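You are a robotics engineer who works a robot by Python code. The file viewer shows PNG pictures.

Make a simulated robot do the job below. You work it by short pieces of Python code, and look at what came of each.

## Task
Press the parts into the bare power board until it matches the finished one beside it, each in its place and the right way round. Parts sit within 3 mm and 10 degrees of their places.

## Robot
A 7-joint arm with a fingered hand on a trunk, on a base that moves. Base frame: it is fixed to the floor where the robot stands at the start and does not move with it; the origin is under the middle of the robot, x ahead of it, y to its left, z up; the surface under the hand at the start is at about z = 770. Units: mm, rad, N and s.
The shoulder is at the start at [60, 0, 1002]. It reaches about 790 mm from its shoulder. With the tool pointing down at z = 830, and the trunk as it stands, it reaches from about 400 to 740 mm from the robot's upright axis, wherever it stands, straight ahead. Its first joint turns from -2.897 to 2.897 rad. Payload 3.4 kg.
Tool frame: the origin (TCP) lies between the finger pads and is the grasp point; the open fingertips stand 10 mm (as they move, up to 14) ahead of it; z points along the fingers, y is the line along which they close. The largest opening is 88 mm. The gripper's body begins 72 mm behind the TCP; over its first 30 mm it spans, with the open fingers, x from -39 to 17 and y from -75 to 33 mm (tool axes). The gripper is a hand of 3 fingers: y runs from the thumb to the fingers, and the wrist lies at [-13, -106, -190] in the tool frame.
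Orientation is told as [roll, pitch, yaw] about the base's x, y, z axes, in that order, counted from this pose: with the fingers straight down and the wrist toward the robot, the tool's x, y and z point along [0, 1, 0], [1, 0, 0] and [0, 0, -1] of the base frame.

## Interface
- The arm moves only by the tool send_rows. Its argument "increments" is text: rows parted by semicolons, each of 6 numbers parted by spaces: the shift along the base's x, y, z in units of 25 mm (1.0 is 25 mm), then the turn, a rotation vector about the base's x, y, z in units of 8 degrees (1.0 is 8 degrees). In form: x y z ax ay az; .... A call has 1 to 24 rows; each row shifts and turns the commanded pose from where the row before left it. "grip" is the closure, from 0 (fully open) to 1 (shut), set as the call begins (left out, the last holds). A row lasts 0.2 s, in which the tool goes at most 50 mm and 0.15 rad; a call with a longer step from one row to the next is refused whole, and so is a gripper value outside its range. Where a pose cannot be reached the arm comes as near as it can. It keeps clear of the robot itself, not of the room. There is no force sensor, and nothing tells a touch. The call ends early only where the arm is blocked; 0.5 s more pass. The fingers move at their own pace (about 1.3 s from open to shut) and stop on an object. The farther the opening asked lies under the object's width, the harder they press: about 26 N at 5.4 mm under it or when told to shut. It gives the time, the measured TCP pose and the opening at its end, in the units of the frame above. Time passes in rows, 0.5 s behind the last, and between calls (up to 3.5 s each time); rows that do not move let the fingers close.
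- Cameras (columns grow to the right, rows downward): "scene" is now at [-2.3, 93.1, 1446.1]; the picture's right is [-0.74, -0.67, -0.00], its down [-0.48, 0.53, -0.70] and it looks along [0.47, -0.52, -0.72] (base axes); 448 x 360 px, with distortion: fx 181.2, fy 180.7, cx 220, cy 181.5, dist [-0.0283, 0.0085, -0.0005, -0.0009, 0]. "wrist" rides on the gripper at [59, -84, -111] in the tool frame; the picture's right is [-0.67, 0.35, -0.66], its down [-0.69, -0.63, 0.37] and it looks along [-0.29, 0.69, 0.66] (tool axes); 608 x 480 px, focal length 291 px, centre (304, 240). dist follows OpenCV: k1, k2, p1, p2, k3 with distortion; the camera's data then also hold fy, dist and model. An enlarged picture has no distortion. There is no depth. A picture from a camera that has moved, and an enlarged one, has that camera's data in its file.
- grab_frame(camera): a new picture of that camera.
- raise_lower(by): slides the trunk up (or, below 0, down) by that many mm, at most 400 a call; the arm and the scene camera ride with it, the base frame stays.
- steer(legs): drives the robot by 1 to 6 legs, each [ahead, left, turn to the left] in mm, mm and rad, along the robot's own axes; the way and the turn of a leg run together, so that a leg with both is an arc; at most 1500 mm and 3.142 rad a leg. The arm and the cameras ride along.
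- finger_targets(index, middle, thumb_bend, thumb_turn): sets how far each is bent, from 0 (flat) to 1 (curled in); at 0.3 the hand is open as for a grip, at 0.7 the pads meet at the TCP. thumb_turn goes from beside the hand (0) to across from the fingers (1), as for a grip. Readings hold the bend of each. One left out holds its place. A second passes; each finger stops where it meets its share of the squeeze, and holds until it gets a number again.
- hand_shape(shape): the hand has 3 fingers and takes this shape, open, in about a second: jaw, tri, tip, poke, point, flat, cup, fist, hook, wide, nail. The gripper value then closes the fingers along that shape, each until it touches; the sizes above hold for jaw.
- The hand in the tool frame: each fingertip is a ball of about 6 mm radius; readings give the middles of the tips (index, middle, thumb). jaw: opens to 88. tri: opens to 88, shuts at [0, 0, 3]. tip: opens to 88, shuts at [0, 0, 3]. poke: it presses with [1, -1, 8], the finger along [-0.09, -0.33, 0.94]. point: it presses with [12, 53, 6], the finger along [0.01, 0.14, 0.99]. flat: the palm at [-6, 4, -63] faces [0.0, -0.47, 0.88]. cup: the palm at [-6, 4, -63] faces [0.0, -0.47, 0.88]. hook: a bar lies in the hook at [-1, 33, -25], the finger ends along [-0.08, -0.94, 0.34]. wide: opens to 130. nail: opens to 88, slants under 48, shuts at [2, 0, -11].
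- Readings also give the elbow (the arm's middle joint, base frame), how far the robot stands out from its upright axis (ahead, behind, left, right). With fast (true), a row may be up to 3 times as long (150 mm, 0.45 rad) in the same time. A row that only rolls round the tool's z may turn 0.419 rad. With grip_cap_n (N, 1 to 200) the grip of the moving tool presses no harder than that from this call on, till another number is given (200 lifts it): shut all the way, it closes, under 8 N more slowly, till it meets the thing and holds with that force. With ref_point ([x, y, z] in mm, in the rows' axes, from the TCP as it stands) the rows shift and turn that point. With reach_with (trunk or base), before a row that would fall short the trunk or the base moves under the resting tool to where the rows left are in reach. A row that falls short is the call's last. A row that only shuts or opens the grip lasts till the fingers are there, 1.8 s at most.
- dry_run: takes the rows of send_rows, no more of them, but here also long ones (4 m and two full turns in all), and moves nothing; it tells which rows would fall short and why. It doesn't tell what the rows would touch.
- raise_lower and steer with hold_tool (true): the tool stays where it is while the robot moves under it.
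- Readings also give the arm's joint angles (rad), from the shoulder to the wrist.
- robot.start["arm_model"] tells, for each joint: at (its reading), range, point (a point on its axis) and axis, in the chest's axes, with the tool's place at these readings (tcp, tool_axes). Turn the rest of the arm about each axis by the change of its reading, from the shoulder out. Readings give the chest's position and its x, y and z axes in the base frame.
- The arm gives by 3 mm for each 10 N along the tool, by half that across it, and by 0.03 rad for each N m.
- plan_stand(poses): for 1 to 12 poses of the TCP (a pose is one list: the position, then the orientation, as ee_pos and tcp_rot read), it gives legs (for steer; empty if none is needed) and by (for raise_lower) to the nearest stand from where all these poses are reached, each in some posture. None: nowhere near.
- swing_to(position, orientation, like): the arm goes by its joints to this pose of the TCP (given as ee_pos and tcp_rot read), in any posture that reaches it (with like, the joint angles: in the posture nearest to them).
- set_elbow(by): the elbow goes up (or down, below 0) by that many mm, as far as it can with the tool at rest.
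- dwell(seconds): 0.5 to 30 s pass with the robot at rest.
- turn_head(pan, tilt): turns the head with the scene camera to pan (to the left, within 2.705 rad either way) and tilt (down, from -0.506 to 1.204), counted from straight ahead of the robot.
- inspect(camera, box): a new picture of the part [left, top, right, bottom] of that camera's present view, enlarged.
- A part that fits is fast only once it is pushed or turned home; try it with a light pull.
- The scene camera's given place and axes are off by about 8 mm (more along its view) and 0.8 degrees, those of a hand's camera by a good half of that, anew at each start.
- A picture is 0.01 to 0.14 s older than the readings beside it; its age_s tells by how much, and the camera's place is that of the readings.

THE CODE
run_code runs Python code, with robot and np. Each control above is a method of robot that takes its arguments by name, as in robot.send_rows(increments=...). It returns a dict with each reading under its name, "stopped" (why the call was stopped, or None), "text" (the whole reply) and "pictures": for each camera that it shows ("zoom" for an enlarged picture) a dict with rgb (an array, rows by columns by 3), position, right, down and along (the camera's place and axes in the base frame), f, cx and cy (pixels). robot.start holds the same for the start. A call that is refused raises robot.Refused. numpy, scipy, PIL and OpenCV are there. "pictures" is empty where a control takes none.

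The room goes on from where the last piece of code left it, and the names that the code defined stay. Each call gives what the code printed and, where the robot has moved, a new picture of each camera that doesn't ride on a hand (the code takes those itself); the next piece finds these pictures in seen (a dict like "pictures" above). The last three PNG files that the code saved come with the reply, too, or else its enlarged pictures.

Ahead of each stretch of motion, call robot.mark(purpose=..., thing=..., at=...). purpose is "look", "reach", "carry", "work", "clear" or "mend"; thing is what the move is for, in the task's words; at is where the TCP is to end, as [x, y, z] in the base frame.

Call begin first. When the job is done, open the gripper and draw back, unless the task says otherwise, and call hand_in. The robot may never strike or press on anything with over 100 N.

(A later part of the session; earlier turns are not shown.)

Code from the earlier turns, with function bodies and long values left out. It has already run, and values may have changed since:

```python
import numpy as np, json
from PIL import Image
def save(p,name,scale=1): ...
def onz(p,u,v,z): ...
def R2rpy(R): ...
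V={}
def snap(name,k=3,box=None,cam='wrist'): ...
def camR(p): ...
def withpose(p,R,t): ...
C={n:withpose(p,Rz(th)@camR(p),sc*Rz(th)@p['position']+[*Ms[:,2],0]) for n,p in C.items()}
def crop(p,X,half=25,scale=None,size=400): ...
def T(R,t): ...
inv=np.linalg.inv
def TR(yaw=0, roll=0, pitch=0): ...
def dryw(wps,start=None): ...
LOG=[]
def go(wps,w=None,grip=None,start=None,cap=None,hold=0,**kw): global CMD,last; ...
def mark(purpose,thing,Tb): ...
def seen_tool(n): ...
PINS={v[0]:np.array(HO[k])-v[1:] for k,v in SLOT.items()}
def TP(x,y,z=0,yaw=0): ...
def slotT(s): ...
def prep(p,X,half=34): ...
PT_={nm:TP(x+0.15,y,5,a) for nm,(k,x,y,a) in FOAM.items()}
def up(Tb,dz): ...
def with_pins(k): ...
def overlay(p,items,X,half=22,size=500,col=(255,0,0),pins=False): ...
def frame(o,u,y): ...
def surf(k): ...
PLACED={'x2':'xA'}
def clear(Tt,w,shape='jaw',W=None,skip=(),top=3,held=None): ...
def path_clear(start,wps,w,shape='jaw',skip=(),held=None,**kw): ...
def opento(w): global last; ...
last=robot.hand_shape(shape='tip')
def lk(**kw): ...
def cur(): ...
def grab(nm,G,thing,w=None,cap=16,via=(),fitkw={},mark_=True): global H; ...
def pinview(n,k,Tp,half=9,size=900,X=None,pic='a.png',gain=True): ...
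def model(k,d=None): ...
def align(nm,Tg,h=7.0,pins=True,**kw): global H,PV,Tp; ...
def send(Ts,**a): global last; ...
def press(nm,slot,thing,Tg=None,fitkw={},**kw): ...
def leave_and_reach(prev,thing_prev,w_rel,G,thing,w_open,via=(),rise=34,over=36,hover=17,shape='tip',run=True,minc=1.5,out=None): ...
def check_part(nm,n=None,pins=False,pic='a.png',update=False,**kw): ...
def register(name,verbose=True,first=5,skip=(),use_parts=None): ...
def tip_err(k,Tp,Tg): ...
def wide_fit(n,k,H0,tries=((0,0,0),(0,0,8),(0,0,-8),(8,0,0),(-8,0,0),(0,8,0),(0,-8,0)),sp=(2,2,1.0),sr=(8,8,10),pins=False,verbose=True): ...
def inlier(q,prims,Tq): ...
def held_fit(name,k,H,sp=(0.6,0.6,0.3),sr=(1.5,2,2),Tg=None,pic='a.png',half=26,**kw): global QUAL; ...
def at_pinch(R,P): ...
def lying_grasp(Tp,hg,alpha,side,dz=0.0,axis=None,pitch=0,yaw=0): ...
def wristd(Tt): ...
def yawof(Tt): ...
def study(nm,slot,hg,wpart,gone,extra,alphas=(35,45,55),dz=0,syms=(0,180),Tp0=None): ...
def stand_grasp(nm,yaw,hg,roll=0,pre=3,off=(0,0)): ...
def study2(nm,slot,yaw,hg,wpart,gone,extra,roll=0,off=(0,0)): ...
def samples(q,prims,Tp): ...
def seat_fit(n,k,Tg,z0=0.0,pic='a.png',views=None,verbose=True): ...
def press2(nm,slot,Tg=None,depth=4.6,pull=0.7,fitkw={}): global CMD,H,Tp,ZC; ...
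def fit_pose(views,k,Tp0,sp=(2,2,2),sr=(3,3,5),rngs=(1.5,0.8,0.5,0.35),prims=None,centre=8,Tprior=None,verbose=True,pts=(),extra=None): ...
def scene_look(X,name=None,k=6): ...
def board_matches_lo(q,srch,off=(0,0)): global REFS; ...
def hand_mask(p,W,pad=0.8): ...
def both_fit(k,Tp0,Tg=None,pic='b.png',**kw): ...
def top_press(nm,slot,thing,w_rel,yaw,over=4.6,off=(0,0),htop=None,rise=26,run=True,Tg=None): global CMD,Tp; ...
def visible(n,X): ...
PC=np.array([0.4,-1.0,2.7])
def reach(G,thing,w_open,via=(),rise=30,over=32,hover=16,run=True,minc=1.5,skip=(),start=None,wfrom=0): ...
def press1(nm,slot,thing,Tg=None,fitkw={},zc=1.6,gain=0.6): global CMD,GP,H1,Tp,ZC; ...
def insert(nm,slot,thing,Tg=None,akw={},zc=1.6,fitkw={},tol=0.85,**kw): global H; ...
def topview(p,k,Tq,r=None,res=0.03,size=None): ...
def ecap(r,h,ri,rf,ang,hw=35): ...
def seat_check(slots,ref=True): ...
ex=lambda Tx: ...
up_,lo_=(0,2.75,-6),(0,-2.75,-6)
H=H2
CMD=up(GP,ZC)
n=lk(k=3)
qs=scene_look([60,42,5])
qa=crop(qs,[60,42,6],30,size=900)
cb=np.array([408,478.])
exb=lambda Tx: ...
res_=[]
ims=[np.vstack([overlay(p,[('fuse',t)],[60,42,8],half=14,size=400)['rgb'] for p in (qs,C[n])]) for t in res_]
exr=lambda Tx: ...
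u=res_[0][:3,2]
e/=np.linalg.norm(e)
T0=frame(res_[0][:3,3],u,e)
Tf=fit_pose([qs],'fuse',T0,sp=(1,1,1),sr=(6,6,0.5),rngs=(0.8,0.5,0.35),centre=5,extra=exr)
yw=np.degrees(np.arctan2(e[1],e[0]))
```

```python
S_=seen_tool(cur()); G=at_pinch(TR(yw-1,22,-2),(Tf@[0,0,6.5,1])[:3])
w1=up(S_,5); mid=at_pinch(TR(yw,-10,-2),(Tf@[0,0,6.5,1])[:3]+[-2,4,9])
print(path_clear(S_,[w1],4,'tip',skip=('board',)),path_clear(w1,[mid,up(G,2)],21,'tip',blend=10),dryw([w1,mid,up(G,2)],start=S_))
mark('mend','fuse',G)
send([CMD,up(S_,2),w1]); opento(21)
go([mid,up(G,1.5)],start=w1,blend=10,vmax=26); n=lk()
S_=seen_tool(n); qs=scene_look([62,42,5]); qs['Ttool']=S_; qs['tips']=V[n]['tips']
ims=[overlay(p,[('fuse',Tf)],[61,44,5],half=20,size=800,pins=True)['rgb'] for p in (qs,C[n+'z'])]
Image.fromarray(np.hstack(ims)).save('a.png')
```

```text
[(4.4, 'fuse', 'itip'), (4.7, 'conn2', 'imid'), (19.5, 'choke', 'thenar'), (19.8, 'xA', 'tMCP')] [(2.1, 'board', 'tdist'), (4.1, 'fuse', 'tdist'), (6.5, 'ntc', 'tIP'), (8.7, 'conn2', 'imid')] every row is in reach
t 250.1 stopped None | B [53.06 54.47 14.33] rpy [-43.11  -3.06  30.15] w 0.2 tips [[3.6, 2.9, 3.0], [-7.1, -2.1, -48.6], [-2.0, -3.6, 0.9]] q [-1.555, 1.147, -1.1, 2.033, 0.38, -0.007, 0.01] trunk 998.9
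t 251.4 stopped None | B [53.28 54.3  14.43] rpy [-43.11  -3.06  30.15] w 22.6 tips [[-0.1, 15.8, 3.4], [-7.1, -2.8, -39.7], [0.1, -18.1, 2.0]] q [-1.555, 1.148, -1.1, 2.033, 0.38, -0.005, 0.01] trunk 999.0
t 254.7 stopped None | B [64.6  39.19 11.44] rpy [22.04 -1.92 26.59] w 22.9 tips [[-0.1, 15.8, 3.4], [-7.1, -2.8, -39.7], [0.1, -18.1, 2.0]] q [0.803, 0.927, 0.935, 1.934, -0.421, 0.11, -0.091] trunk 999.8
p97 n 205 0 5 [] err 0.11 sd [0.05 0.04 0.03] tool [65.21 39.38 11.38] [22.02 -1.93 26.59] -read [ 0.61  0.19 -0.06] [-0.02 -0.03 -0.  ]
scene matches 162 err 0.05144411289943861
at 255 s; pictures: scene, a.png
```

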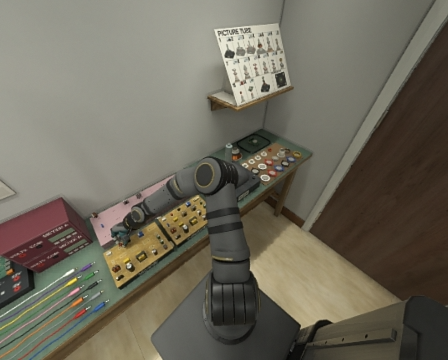

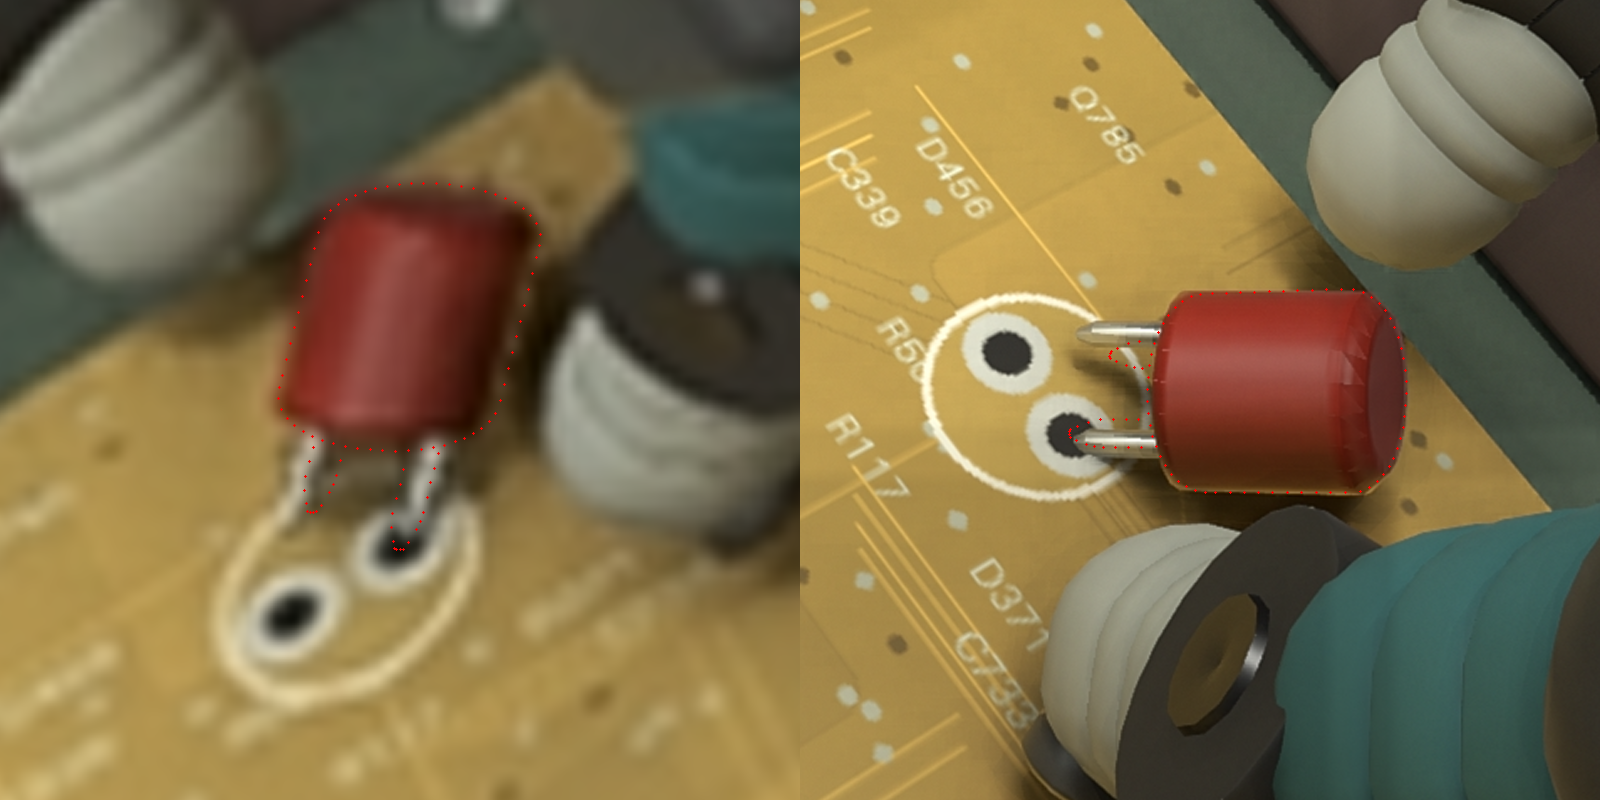

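```python
q1,q2=[crop(p,[61,44,5],20,size=800) for p in (qs,C[n+'z'])]
pts=[(q2,up_,np.array([277,335.]),0.08),(q2,lo_,np.array([273,440.]),0.1),(q1,up_,np.array([290,520.]),0.3),(q1,lo_,np.array([408,540.]),0.3)]
Tf=fit_pose([qs,C[n+'z']],'fuse',Tf,sp=(1,1,1),sr=(8,8,40),rngs=(0.6,0.4,0.3),centre=5,prims=with_pins('fuse'),pts=pts); print(Tf)
print('pins',[(Tf@[*p,-6,1])[:3] for p in PINS['fuse']],'rim',exr(Tf)*0.1)
ims=[overlay(p,[('fuse',Tf)],[61,44,5],half=20,size=800,pins=True)['rgb'] for p in (qs,C[n+'z'])]
Image.fromarray(np.hstack(ims)).save('a.png')
PT_['fuse']=Tf; u=Tf[:3,2]; e=np.cross([0,0,1],u); e/=np.linalg.norm(e); yw=np.degrees(np.arctan2(e[1],e[0]))
G=at_pinch(TR(yw-1,22,-2),(Tf@[0,0,6.3,1])[:3]); print(G[:3,3],S_[:3,3],yw,clear(G,12,'tip',skip=('fuse',)))
P=slotT('fuse')@inv(Tf)@G; print(yawof(P),np.degrees(R2rpy(P[:3,:3])),wristd(P),clear(up(P,2),10,'tip',skip=('fuse',)))
print('pinch now in part',(inv(Tf)@S_@np.r_[PC,1])[:3])
```

```text
fuse pos [60.78 44.85  4.9 ] rpy [40.6  39.59 -2.74] inl ['28/66', '88/108'] med 0.09 sd [0.34 0.88 3.04] [0.53 0.05 0.22]
[[ 0.77  0.45  0.45 60.78]
 [-0.04  0.74 -0.67 44.85]
 [-0.64  0.5   0.59  4.9 ]
 [ 0.    0.    0.    1.  ]]
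pins [array([59.3 , 50.92,  2.77]), array([56.83, 46.86,  0.01])] rim [1.23]
[65.15 39.93 10.97] [65.21 39.38 11.38] 33.89403699701924 [(1.2, 'board', 'tdist'), (4.0, 'ntc', 'tIP'), (21.0, 'foam', 'imid')]
52 [-32.22  -2.5   52.28] 329 [(1.1, 'board', 'tdist'), (5.1, 'conn2', 'imid'), (16.0, 'ntc', 'tdist')]
pinch now in part [-0.14 -0.03  6.88]
at 255 s; pictures: a.png
```

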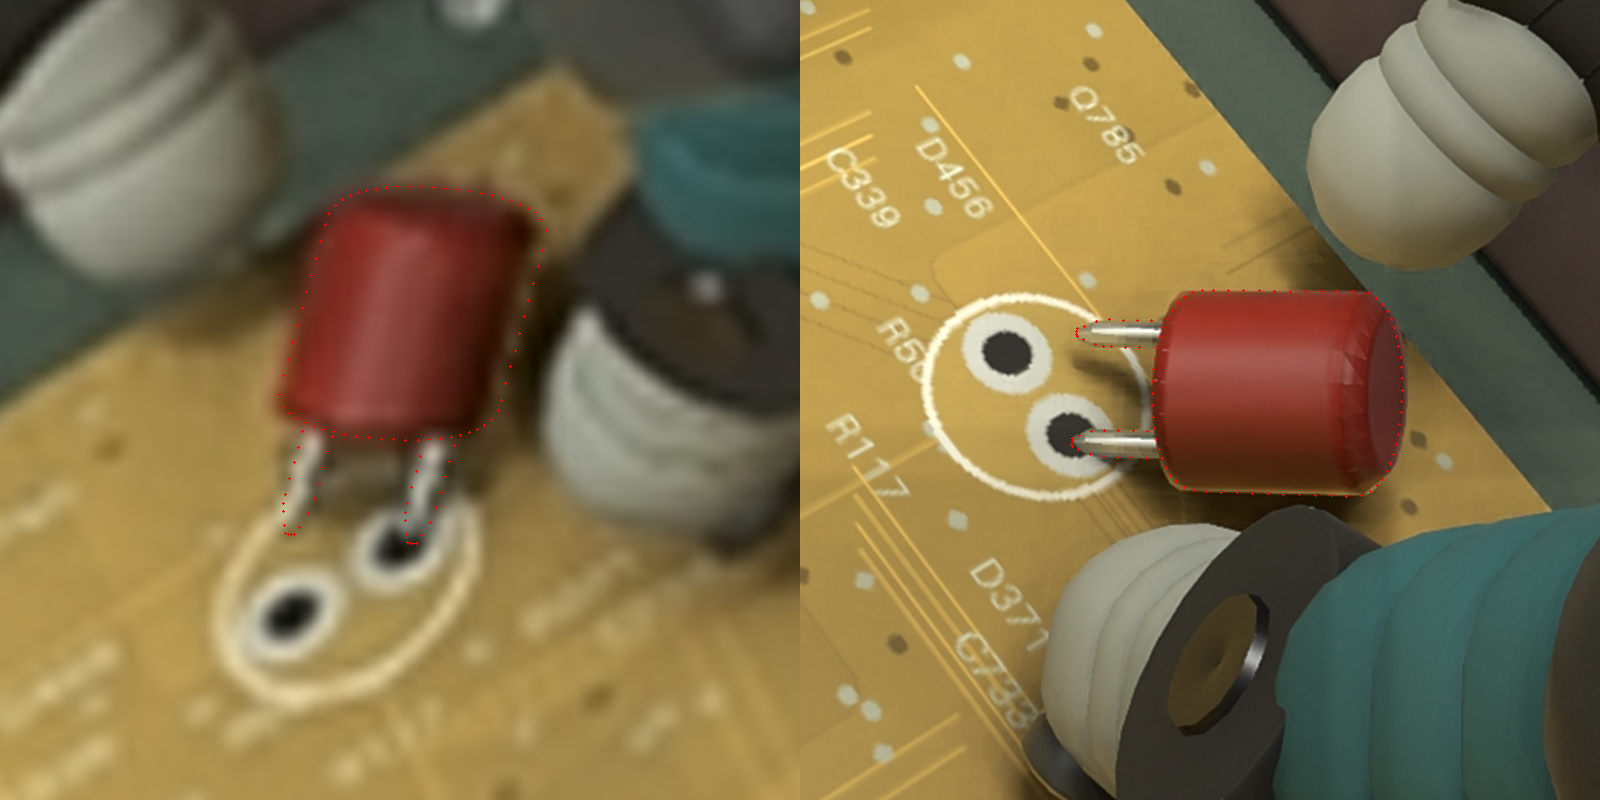

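```python
nn=np.cross(u,e); nn*=-np.sign(nn[2])
G=at_pinch(TR(yw-1,22,-2),(Tf@[0,0,6.2,1])[:3]+0.45*nn)
mark('mend','fuse',G)
Tp=grab('fuse',G,'fuse',cap=8,mark_=False,fitkw=dict(sp=(0.8,0.8,0.8),sr=(6,6,20),prims=with_pins('fuse'),centre=5))
print('pinch in part',(inv(H)@np.r_[PC,1])[:3]); n=cur()
pinview(n,'fuse',Tp,X=(Tp@[0,0,2,1])[:3],half=14)
```

```text
t 255.6 stopped None | B [63.54 40.48 11.44] rpy [21.93 -1.63 31.81] w 20.7 tips [[-0.1, 15.8, 3.4], [-7.1, -2.8, -39.7], [1.3, -16.6, 3.1]] q [0.84, 1.004, 0.995, 1.881, -0.461, 0.209, -0.173] trunk 999.9
t 257.3 stopped None | B [63.86 40.32 10.84] rpy [21.98 -1.8  31.98] w 7.6 tips [[1.1, 8.0, 2.8], [-6.5, -3.2, -45.0], [0.8, -9.2, 1.6]] q [0.841, 1.007, 0.997, 1.881, -0.463, 0.208, -0.176] trunk 999.8
p98 n 215 0 2 [] err 0.12 sd [0.05 0.04 0.03] tool [64.64 40.26 10.61] [21.94 -1.84 31.88] -read [ 0.78 -0.06 -0.23] [-0.01 -0.06 -0.1 ]
fuse pos [60.73 44.52  4.91] rpy [44.44 37.67  0.13] inl ['50/59'] med 0.04 sd [0.64 2.36 9.07] [0.71 0.07 0.34]
  part in tool [ 3.16 -1.26  7.38] u [-0.55  0.02 -0.83] y [ 0.55  0.76 -0.35]
pinch in part [-0.13  0.3   5.43]
at 257 s; pictures: scene, b.png, a.png
```

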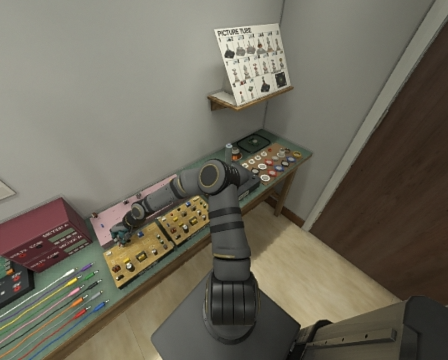

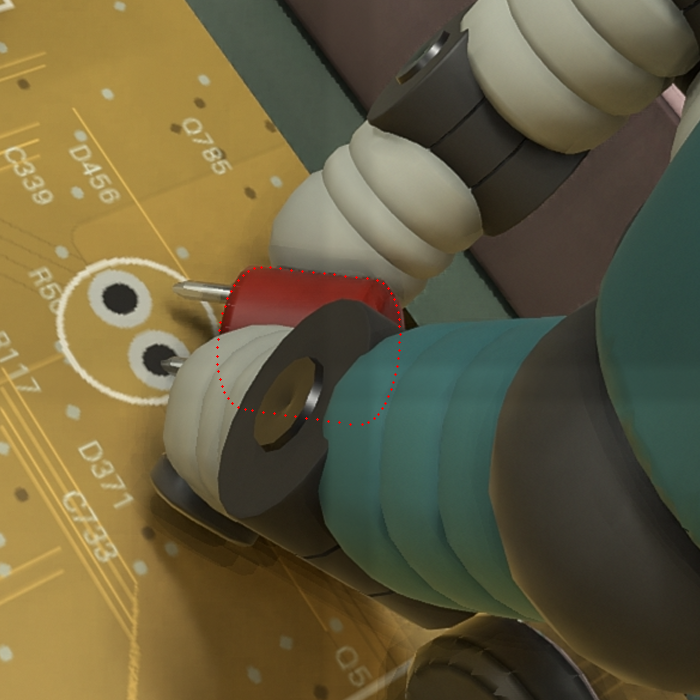

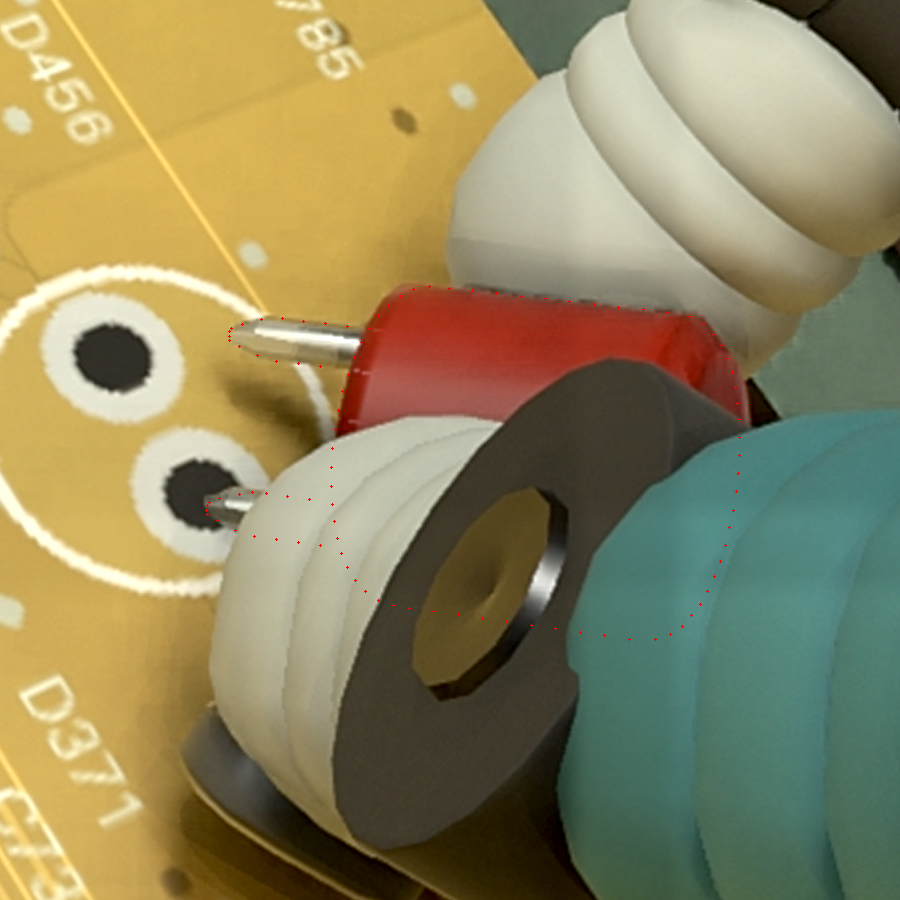

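```python
S_=seen_tool(cur()); Tg=slotT('fuse'); Gs=Tg@inv(H); print(yawof(Gs),np.degrees(R2rpy(Gs[:3,:3])))
w1=T(S_[:3,:3],S_[:3,3]+3*Tp[:3,2]+[0,0,5]); wps=[w1,up(Gs,9.5)]
print(path_clear(up(S_,2),wps,10,'tip',skip=('fuse',),held=('fuse',H),blend=4,vmax=20),dryw(wps,start=S_))
mark('mend','fuse',Gs); go([w1],start=S_,vmax=5); n=lk(k=2)
Tp,H2=held_fit(n,'fuse',H,sp=(0.5,0.5,0.5),sr=(4,4,6),prims=with_pins('fuse'),centre=5,pic=None); pinview(n,'fuse',Tp,X=(Tp@[0,0,2,1])[:3],half=14)
```

```text
49 [-33.66  -1.19  49.21]
[(2.9, 'board', 'held'), (5.2, 'ntc', 'tIP'), (9.0, 'conn2', 'imid'), (23.0, 'foam', 'imid')] every row is in reach
t 258.2 stopped None | B [65.37 37.67 17.54] rpy [21.92 -1.8  31.81] w 7.5 tips [[0.5, 9.1, 2.7], [-7.2, -3.2, -45.9], [0.8, -9.2, 1.6]] q [0.855, 0.998, 1.011, 1.883, -0.459, 0.222, -0.178] trunk 999.8
p99 n 225 0 3 [] err 0.08 sd [0.06 0.05 0.04] tool [65.69 37.94 16.06] [21.92 -1.83 31.84] -read [ 0.31  0.26 -1.48] [ 0.02 -0.03  0.03]
fuse pos [61.75 41.42 10.11] rpy [42.65 37.87 -0.95] inl ['41/51'] med 0.06 sd [0.66 2.45 5.51] [0.45 0.07 0.23]
  quality 0.77 in-hand change [ 0.13 -0.7   0.4 ] [-1.14 -0.41 -0.73]
at 258 s; pictures: scene, a.png
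```

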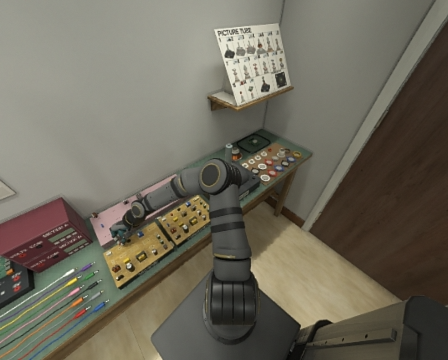

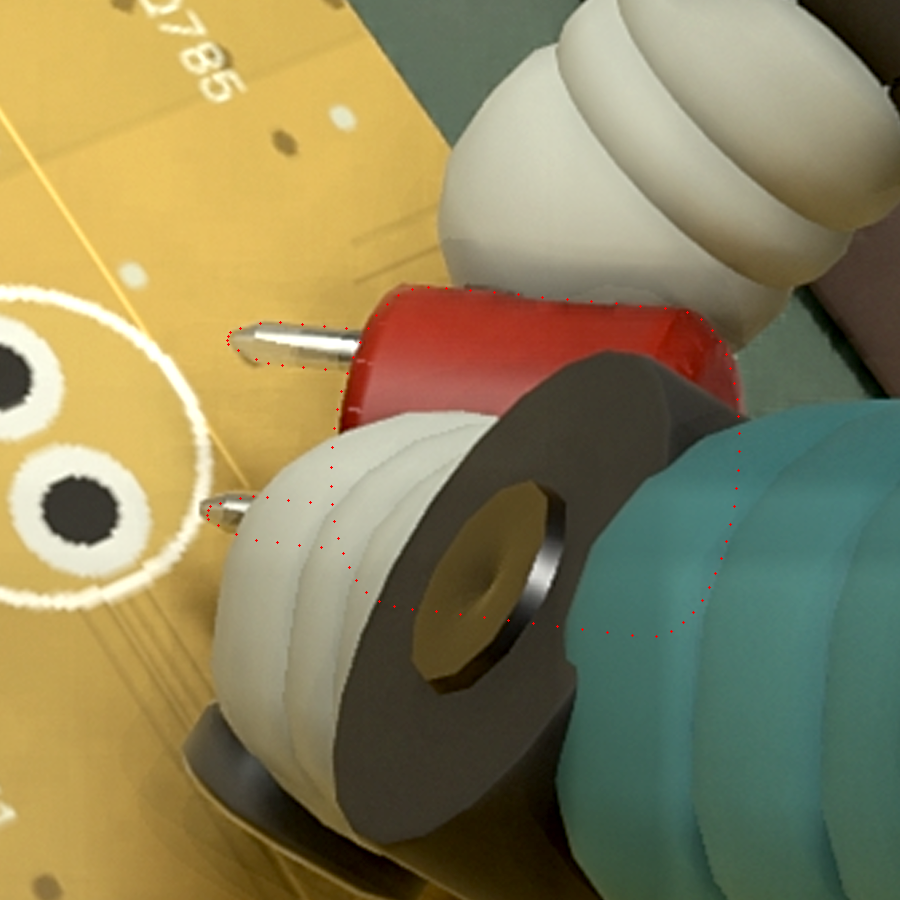

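```python
H=H2; S_=seen_tool(cur()); Gs=Tg@inv(H); go([up(Gs,9.0)],start=S_,vmax=26); n=lk()
Tp,H2=held_fit(n,'fuse',H,Tg=Tg,sp=(0.5,0.5,0.5),sr=(3,3,6),prims=with_pins('fuse'),centre=5,half=16)
Tq,H3=both_fit('fuse',Tp,Tg=Tg,centre=5,sp=(1,1,1),sr=(3,3,8),rngs=(1.0,0.7,0.4))
```

```text
t 260.9 stopped None | B [55.91 52.49 19.23] rpy [-32.51  -1.51  50.14] w 0.1 tips [[1.6, 4.3, 3.5], [-8.1, -2.9, -41.1], [-0.4, -4.2, 3.0]] q [-0.773, 0.543, -0.433, 2.162, 0.105, -0.344, -0.567] trunk 998.2
p100 n 202 0 10 [] err 0.12 sd [0.01 0.02 0.03] tool [56.64 53.36 18.35] [-32.5   -1.53  50.22] -read [ 0.73  0.87 -0.88] [ 0.02 -0.01  0.08]
fuse pos [57.11 51.02 10.77] rpy [-0.12  0.31  0.3 ] inl ['5/29'] med 0.06 sd [2.27 2.95 5.97] [0.49 0.38 0.47]
p100 inl 0.26 pos [55.6  49.82 10.36] rpy [-4.79  3.86  1.45] change [-1.53 -1.19 -0.43] [-4.7   3.56  1.28]
  took the wide fit
  quality 0.26 in-hand change [-1.53 -1.19 -0.43] [-4.7   3.56  1.28]
  pin tips minus holes [[-1.88, -0.71, 4.16], [-1.71, -0.68, 4.62]]
scene matches 0 err None
Traceback (most recent call last):
  File "code69", line 11, in fit_pose
    e,ok,w=find_edges(q,uv,S[:,7:9],sc,max(rng,0.9/nat)); w=w*np.sqrt(np.clip(S[:,10]/sc/0.7,0.1,1))*min(1,(nat/5))**0.6; D.append((q,S[ok],e[ok],w[ok],len(S)))
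           ~~~~~~~~~~^^^^^^^^^^^^^^^^^^^^^^^^^^^^^^^^^^^
  File "code31", line 35, in find_edges
    s,G=edge_profile(p,uv,n,sc,rng)
        ~~~~~~~~~~~~^^^^^^^^^^^^^^^
  File "code31", line 31, in edge_profile
    I=sum(cv2.remap(L,(pts+k*t)[...,0].astype(np.float32),(pts+k*t)[...,1].astype(np.float32),cv2.INTER_LINEAR,borderMode=cv2.BORDER_REPLICATE) for k in(-1,0,1))/3
      ~~~^^^^^^^^^^^^^^^^^^^^^^^^^^^^^^^^^^^^^^^^^^^^^^^^^^^^^^^^^^^^^^^^^^^^^^^^^^^^^^^^^^^^^^^^^^^^^^^^^^^^^^^^^^^^^^^^^^^^^^^^^^^^^^^^^^^^^^^^^^^^^^^^^^^^^^^^
  File "code31", line 31, in <genexpr>
    I=sum(cv2.remap(L,(pts+k*t)[...,0].astype(np.float32),(pts+k*t)[...,1].astype(np.float32),cv2.INTER_LINEAR,borderMode=cv2.BORDER_REPLICATE) for k in(-1,0,1))/3
          ~~~~~~~~~^^^^^^^^^^^^^^^^^^^^^^^^^^^^^^^^^^^^^^^^^^^^^^^^^^^^^^^^^^^^^^^^^^^^^^^^^^^^^^^^^^^^^^^^^^^^^^^^^^^^^^^^^^^^^^^^^^^^^^^^^^^^
cv2.error: OpenCV(4.12.0) /io/opencv/modules/imgproc/src/imgwarp.cpp:1703: error: (-215:Assertion failed) !_map1.empty() in function 'remap'
at 261 s; pictures: scene, a.png
```

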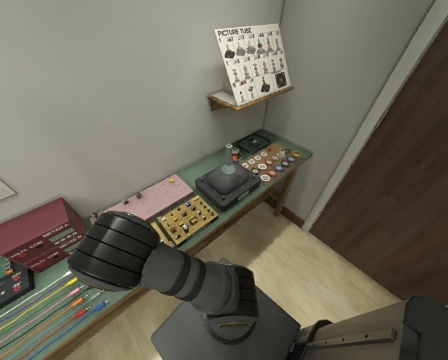

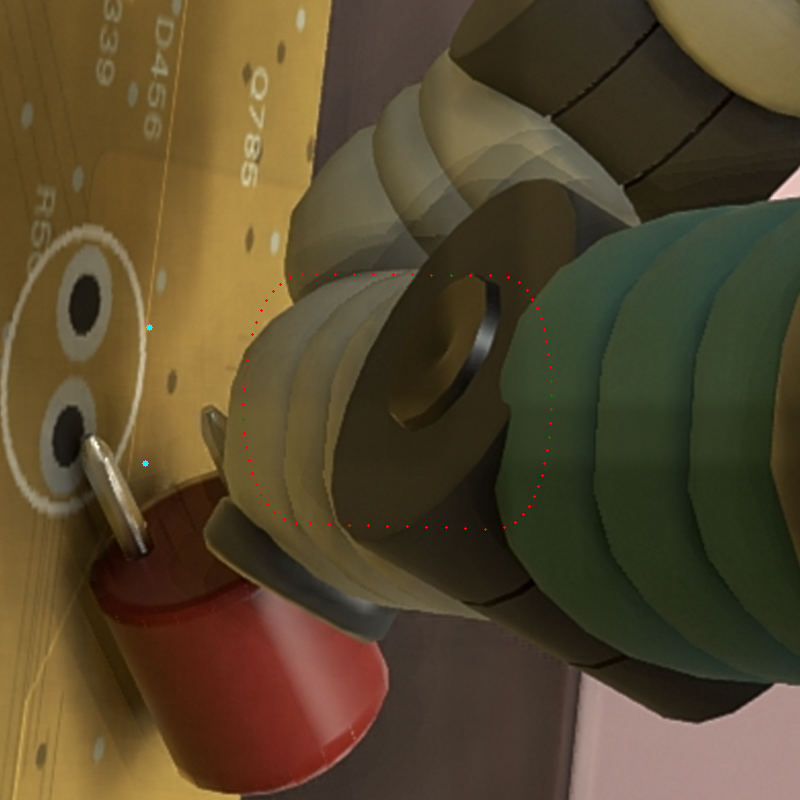

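```python
q2=crop(C[n+'z'],(Tp@[0,0,5,1])[:3],16,size=800)
n=lk(); S_=seen_tool(n)
qb=crop(C[n],[57,43,5],18,size=900); im=qb['rgb'].astype(np.float32); Image.fromarray((np.clip(im/200,0,1)**0.8*255).astype(np.uint8)).save('a.png')
print(qb['position'],qb['right'],qb['down'],qb['along'])
print([ (l.get('time'),np.round(l['joint_angles'],2)) for l in LOG[-2:]] if 'joint_angles' in LOG[-1] else LOG[-1].keys())
```

```text
p101 n 201 0 10 [] err 0.12 sd [0.01 0.02 0.03] tool [56.64 53.36 18.35] [-32.5   -1.53  50.22] -read [ 0.73  0.87 -0.88] [ 0.02 -0.01  0.08]
[-77.21  51.29  73.82] [0.37 0.11 0.92] [ 0.19 -0.98  0.04] [ 0.91  0.16 -0.39]
dict_keys(['stopped', 'text', 'clock', 'ee_pos', 'tcp_rot', 'gripper_width', 'shape', 'bend', 'fingertips', 'joint angles', 'elbow', "joints allow a turn about the tool's z of", 'trunk travel left (down, up)', 'robot x, y, heading', 'stands out', 'chest position', 'chest axes', 'head pan, tilt'])
at 261 s; pictures: a.png
```

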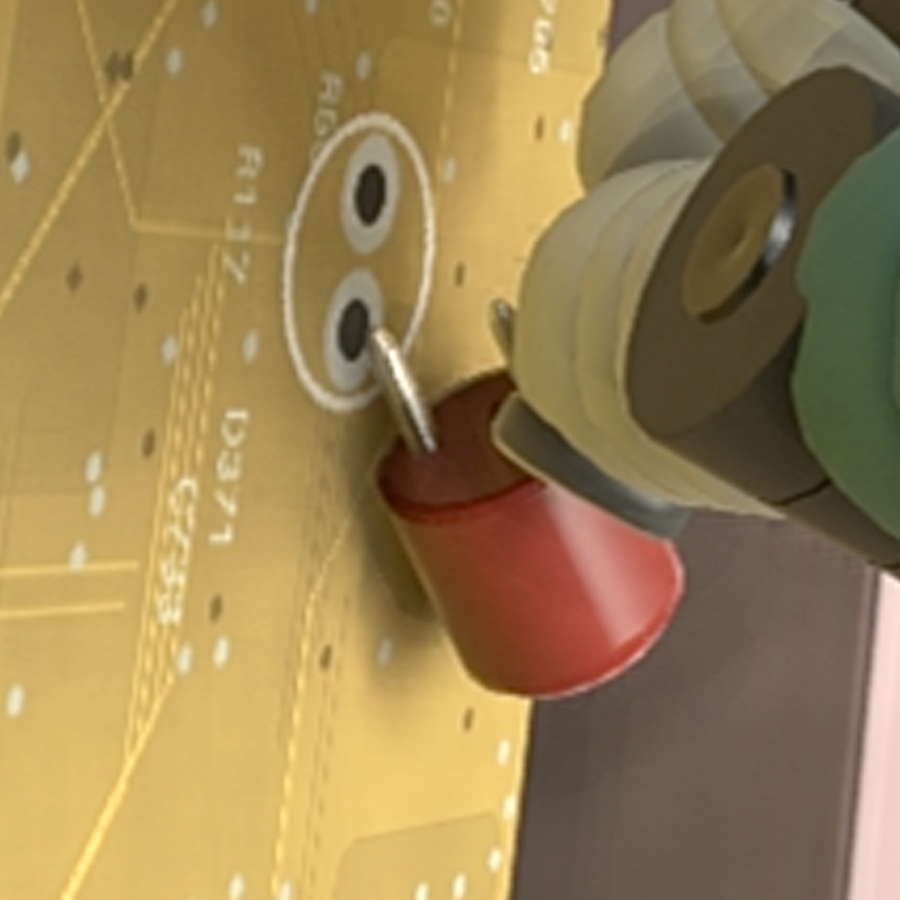

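```python
zf=snap('fz',6,[235,270,365,372]); zf=withpose(zf,camR(C[n]),C[n]['position']); 
for key in ('Ttool','tips','wristcam'):
    if key in C[n]: zf[key]=C[n][key]
pts=[(qb,lo_,np.array([375,330.]),0.1),(qb,(0,-2.75,0),np.array([432,448.]),0.15),(qb,up_,np.array([499,301.]),0.1)]
pb=onz(qb,465,445,4.5); T0=frame(pb,[0.45,-0.8,0.3],[0.3,0.3,0.9])
Ta=fit_pose([zf],'fuse',T0,sp=(4,4,4),sr=(30,30,40),rngs=(1.0,0.6,0.4,0.3),centre=5,prims=with_pins('fuse'),pts=pts,extra=exr); print(Ta,[(Ta@[*p,-6,1])[:3] for p in PINS['fuse']])
Tb=fit_pose([zf],'fuse',Ta,sp=(4,4,4),sr=(30,30,40),rngs=(0.6,0.4,0.3),centre=5,prims=with_pins('fuse'),pts=pts); print(Tb,[(Tb@[*p,-6,1])[:3] for p in PINS['fuse']],exr(Tb)*.1)
ims=[overlay(zf,[('fuse',t)],[57,42,6],half=14,size=800,pins=True)['rgb'] for t in (Ta,Tb)]
Image.fromarray((np.clip(np.hstack(ims)/200.,0,1)**0.8*255).astype(np.uint8)).save('a.png')
```

```text
fuse pos [60.88 43.61  4.72] rpy [78.59 15.42 36.28] inl ['55/64'] med 0.05 sd [0.61 0.93 1.97] [0.19 0.09 0.14]
[[ 0.78  0.09  0.62 60.88]
 [ 0.57  0.31 -0.76 43.61]
 [-0.27  0.94  0.19  4.72]
 [ 0.    0.    0.    1.  ]] [array([57.4 , 49.03,  6.17]), array([56.89, 47.3 ,  0.98])]
fuse pos [60.3  43.64  5.03] rpy [78.61 15.16 36.58] inl ['56/65'] med 0.06 sd [0.64 1.15 2.07] [1.39 0.72 0.94]
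[[ 0.78  0.09  0.63 60.3 ]
 [ 0.58  0.31 -0.76 43.64]
 [-0.26  0.95  0.19  5.03]
 [ 0.    0.    0.    1.  ]] [array([56.79, 49.04,  6.49]), array([56.31, 47.33,  1.28])] [0.32]
at 261 s; pictures: a.png
```

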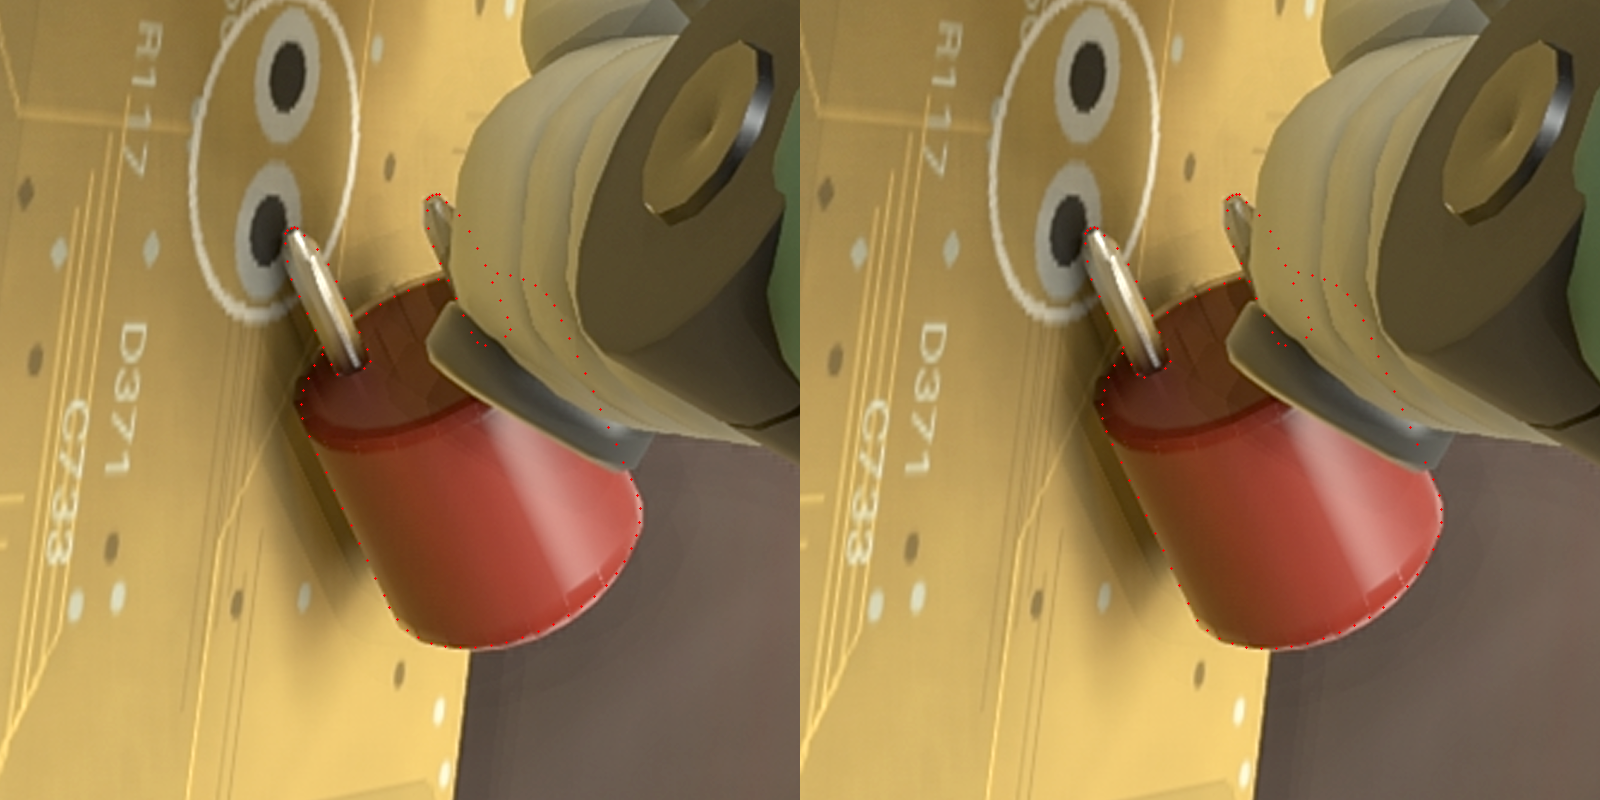

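```python
Tf=Ta; PT_['fuse']=Tf; u=Tf[:3,2]; e=np.cross([0,0,1],u); e/=np.linalg.norm(e); yw=np.degrees(np.arctan2(e[1],e[0])); print(yw)
for roll in (15,25,35,45):
  for pt in (0,2):
    G=at_pinch(TR(yw,roll,pt),(Tf@[0,0,6.0,1])[:3]+[0,0,0.6]); print(roll,pt,wristd(G),clear(G,19,'tip',skip=('fuse',)))
    P=slotT('fuse')@inv(Tf)@G; print('    place',yawof(P),np.degrees(R2rpy(P[:3,:3])),wristd(P),clear(up(P,2),10,'tip',skip=('fuse',)))
print([(round(l['clock'],1),l['elbow']) for l in LOG[-8:]])
```

```text
39.35267667559184
15 0 402 [(-0.5, 'board', 'tdist'), (0.6, 'ntc', 'tIP'), (19.6, 'foam', 'imid')]
    place 16 [-64.     0.    15.72] 440 [(1.5, 'board', 'tdist'), (5.0, 'leads', 'cam'), (7.6, 'conn2', 'iprox')]
15 2 408 [(-0.5, 'board', 'itip'), (0.7, 'ntc', 'tIP'), (19.1, 'foam', 'imid')]
    place 14 [-64.02   0.88  13.92] 446 [(1.7, 'board', 'tdist'), (6.3, 'leads', 'cam'), (8.6, 'conn2', 'iprox')]
25 0 421 [(-0.8, 'ntc', 'tIP'), (-0.6, 'board', 'tdist'), (18.3, 'foam', 'imid')]
    place 16 [-54.     0.    15.72] 423 [(1.5, 'board', 'tdist'), (10.8, 'conn2', 'imid'), (19.7, 'choke', 'thenar')]
25 2 427 [(-0.9, 'ntc', 'tIP'), (-0.5, 'board', 'itip'), (17.9, 'foam', 'imid')]
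    place 14 [-54.02   1.18  14.1 ] 429 [(1.7, 'board', 'tdist'), (11.6, 'conn2', 'imid'), (21.3, 'choke', 'thenar')]
35 0 440 [(-2.4, 'ntc', 'tIP'), (-0.7, 'board', 'tdist'), (14.1, 'foam', 'mcurl')]
    place 16 [-44.     0.    15.72] 407 [(1.5, 'board', 'tdist'), (13.8, 'conn2', 'imid'), (23.0, 'ntc', 'tdist')]
35 2 446 [(-2.6, 'ntc', 'tIP'), (-0.5, 'board', 'itip'), (13.1, 'foam', 'mcurl')]
    place 14 [-44.02   1.44  14.33] 413 [(1.7, 'board', 'tdist'), (14.4, 'conn2', 'imid'), (23.2, 'ntc', 'tdist')]
45 0 460 [(-4.2, 'ntc', 'tIP'), (-0.7, 'board', 'tdist'), (8.4, 'foam', 'mcurl')]
    place 16 [-34.     0.    15.72] 392 [(1.4, 'board', 'tdist'), (16.8, 'conn2', 'imid'), (22.9, 'ntc', 'tdist')]
45 2 466 [(-4.5, 'ntc', 'tIP'), (-0.4, 'board', 'itip'), (7.6, 'foam', 'mcurl')]
    place 15 [-34.02   1.66  14.6 ] 399 [(1.7, 'board', 'tdist'), (17.2, 'conn2', 'imid'), (23.1, 'ntc', 'tdist')]
[(245.4, [-7.4, 63.4, 1088.7]), (246.9, [-2.4, 63.7, 1092.0]), (248.4, [-3.7, 65.4, 1089.1]), (250.1, [-4.6, 64.3, 1091.7]), (254.7, [133.9, -317.7, 1139.0]), (255.6, [136.1, -329.7, 1122.3]), (258.2, [134.2, -333.0, 1125.7]), (260.9, [82.1, -74.0, 1208.1])]
at 261 s; pictures: none, as the robot has not moved
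```

```python
for dy in (0,-5,-9):
  for roll in (18,24,30):
    G=at_pinch(TR(yw+dy,roll,1),(Tf@[0,0,6.0,1])[:3]+[0,0,0.8]); P=slotT('fuse')@inv(Tf)@G
    print(dy,roll,clear(G,17,'tip',skip=('fuse',),top=2),'| place',yawof(P),np.degrees(R2rpy(P[:3,:3])),clear(up(P,2),10,'tip',skip=('fuse',)))
```

```text
0 18 [(-0.1, 'board', 'tdist'), (0.2, 'ntc', 'tIP')] | place 15 [-61.01   0.48  14.84] [(1.6, 'board', 'tdist'), (9.4, 'conn2', 'iprox'), (12.6, 'leads', 'cam')]
0 24 [(-0.7, 'ntc', 'tIP'), (-0.2, 'board', 'tdist')] | place 15 [-55.01   0.57  14.9 ] [(1.6, 'board', 'tdist'), (10.8, 'conn2', 'imid'), (19.9, 'choke', 'thenar')]
0 30 [(-1.6, 'ntc', 'tIP'), (-0.2, 'board', 'tdist')] | place 15 [-49.01   0.66  14.96] [(1.6, 'board', 'tdist'), (12.5, 'conn2', 'imid'), (23.2, 'choke', 'tMCP')]
-5 18 [(-0.1, 'board', 'tdist'), (1.8, 'ntc', 'tIP')] | place 14 [-60.89  -4.42  13.88] [(0.7, 'board', 'tdist'), (5.2, 'leads', 'cam'), (10.0, 'conn2', 'imid')]
-5 24 [(-0.2, 'board', 'tdist'), (0.9, 'ntc', 'tIP')] | place 14 [-54.9   -4.33  13.94] [(0.7, 'board', 'tdist'), (11.5, 'conn2', 'imid'), (16.9, 'choke', 'thenar')]
-5 30 [(-0.2, 'board', 'tdist'), (0.0, 'ntc', 'tIP')] | place 14 [-48.9   -4.25  14.  ] [(0.7, 'board', 'tdist'), (13.2, 'conn2', 'imid'), (20.0, 'choke', 'thenar')]
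-9 18 [(-0.1, 'board', 'tdist'), (3.1, 'ntc', 'tIP')] | place 13 [-60.74  -8.35  13.1 ] [(-0.5, 'leads', 'cam'), (0.0, 'board', 'tdist'), (10.5, 'bench', 'cam')]
-9 24 [(-0.2, 'board', 'tdist'), (2.2, 'ntc', 'tIP')] | place 13 [-54.75  -8.26  13.16] [(0.0, 'board', 'tdist'), (12.2, 'conn2', 'imid'), (12.9, 'leads', 'cam')]
-9 30 [(-0.2, 'board', 'tdist'), (1.4, 'ntc', 'tIP')] | place 13 [-48.76  -8.17  13.23] [(0.0, 'board', 'tdist'), (13.9, 'conn2', 'imid'), (17.3, 'choke', 'thenar')]
at 261 s; pictures: none, as the robot has not moved
```

```python
S_=seen_tool(cur()); G=at_pinch(TR(yw-5,22,1),(Tf@[0,0,6.2,1])[:3]+[0,0,0.8])
wps=[up(S_,14),up(G,20),up(G,2.5)]
print(path_clear(up(S_,2),wps,17,'tip',blend=8,vmax=24,wmax=0.1),dryw(wps,start=S_))
mark('mend','fuse',G); go(wps,start=S_,w=17,blend=8,vmax=24,wmax=0.1); n=lk(); S_=seen_tool(n)
Tq=fit_pose([C[n+'z'],zf],'fuse',Tf,sp=(1,1,1),sr=(5,5,10),rngs=(0.8,0.5,0.3),centre=5,prims=with_pins('fuse')); print([(Tq@[*p,-6,1])[:3] for p in PINS['fuse']],exr(Tq)*.1)
save(overlay(C[n+'z'],[('fuse',Tq)],[60,42,6],half=24,size=900,pins=True),'a.png')
print('pinch now in part',(inv(Tq)@S_@np.r_[PC,1])[:3],clear(S_,17,'tip',skip=('fuse',)))
```

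```text
[(2.1, 'ntc', 'tIP'), (2.4, 'board', 'tdist'), (2.5, 'fuse', 'tdist'), (11.6, 'conn2', 'imid')] every row is in reach
t 264.2 stopped None | B [65.61 37.4  10.24] rpy [22.1   1.12 34.56] w 15.7 tips [[0.7, 14.4, 3.9], [-6.5, -2.5, -40.1], [-0.9, -15.2, 2.0]] q [0.805, 1.007, 0.977, 1.81, -0.353, 0.314, -0.291] trunk 999.6
p102 n 222 0 2 [] err 0.13 sd [0.05 0.04 0.03] tool [66.75 38.01 10.77] [22.14  1.02 34.64] -read [1.14 0.62 0.53] [ 0.09 -0.06  0.08]
fuse pos [60.97 43.61  4.6 ] rpy [76.64 15.36 34.63] inl ['87/98', '50/65'] med 0.07 sd [0.63 0.84 1.35] [0.14 0.1  0.06]
[array([57.57, 49.13,  5.85]), array([57.12, 47.27,  0.69])] [-0.05]
pinch now in part [-0.49  2.24  7.21] [(1.3, 'ntc', 'tIP'), (1.6, 'board', 'tdist'), (18.3, 'foam', 'imid')]
at 264 s; pictures: scene, a.png
```

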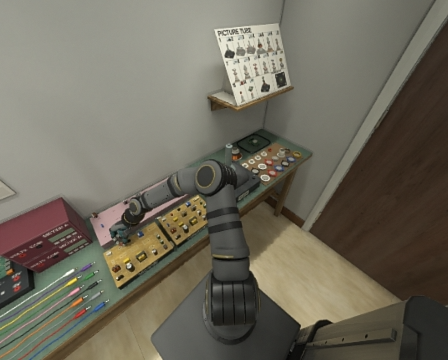

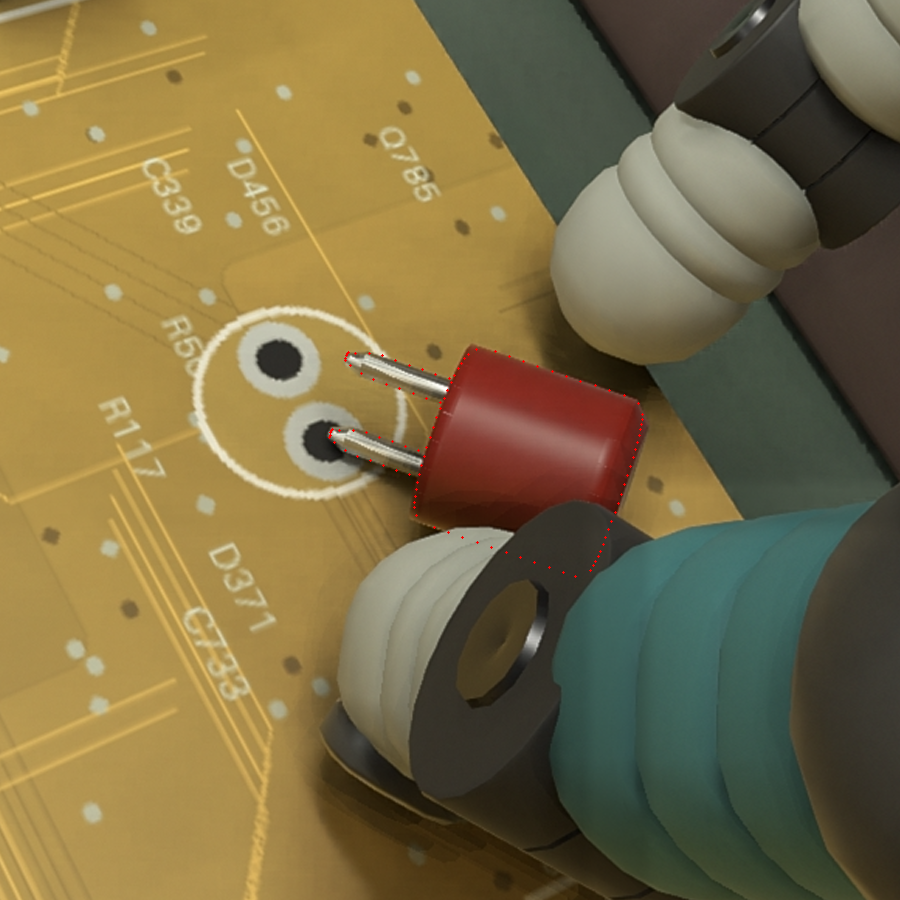

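```python
PT_['fuse']=Tq; Tf=Tq
G=at_pinch(S_[:3,:3],(Tf@[0,0,6.4,1])[:3]+[0,0,0.4]); print(G[:3,3]-S_[:3,3],clear(G,12,'tip',skip=('fuse',)))
Tp=grab('fuse',G,'fuse',cap=8,mark_=False,fitkw=dict(sp=(0.8,0.5,0.8),sr=(6,6,20),prims=with_pins('fuse'),centre=5))
print('pinch in part',(inv(H)@np.r_[PC,1])[:3]); n=cur()
pinview(n,'fuse',Tp,X=(Tp@[0,0,2,1])[:3],half=14,pic='b.png')
if last['gripper_width']>4.5:
    S_=seen_tool(n); go([up(S_,22)],start=S_,vmax=9); n=lk(k=2)
    Tp,H2=held_fit(n,'fuse',H,sp=(0.5,0.5,0.5),sr=(4,4,6),prims=with_pins('fuse'),centre=5,pic=None); pinview(n,'fuse',Tp,X=(Tp@[0,0,2,1])[:3],half=14)
```

```text
[-0.28  0.14 -2.01] [(-0.4, 'board', 'tdist'), (0.7, 'ntc', 'tIP'), (18.5, 'foam', 'imid')]
t 265.1 stopped None | B [65.37 36.87  9.84] rpy [22.04  1.01 34.67] w 16.3 tips [[0.7, 14.4, 3.9], [-6.5, -2.5, -40.1], [1.2, -14.8, 2.3]] q [0.805, 1.009, 0.976, 1.812, -0.353, 0.312, -0.291] trunk 999.7
t 266.0 stopped None | B [68.7  37.66 11.04] rpy [22.04  0.67 34.56] w 0.1 tips [[-0.5, 9.9, 5.2], [-6.5, -2.5, -40.1], [0.2, -10.2, 2.9]] q [0.805, 1.011, 0.977, 1.81, -0.353, 0.307, -0.293] trunk 999.6
p103 n 225 0 3 [] err 0.12 sd [0.05 0.04 0.03] tool [68.04 38.28 11.05] [22.06  0.63 34.52] -read [-0.66  0.62  0.01] [ 0.04 -0.01 -0.04]
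fuse pos [61.26 43.58  4.81] rpy [77.44 32.47 26.73] inl ['39/76'] med 0.10 sd [1.32 2.61 3.37] [0.58 0.25 0.18]
  part in tool [ 5.26 -2.51  8.89] u [-0.84 -0.02 -0.54] y [ 0.45  0.54 -0.71]
pinch in part [-0.01  3.07  7.4 ]
at 266 s; pictures: scene, b.png
```

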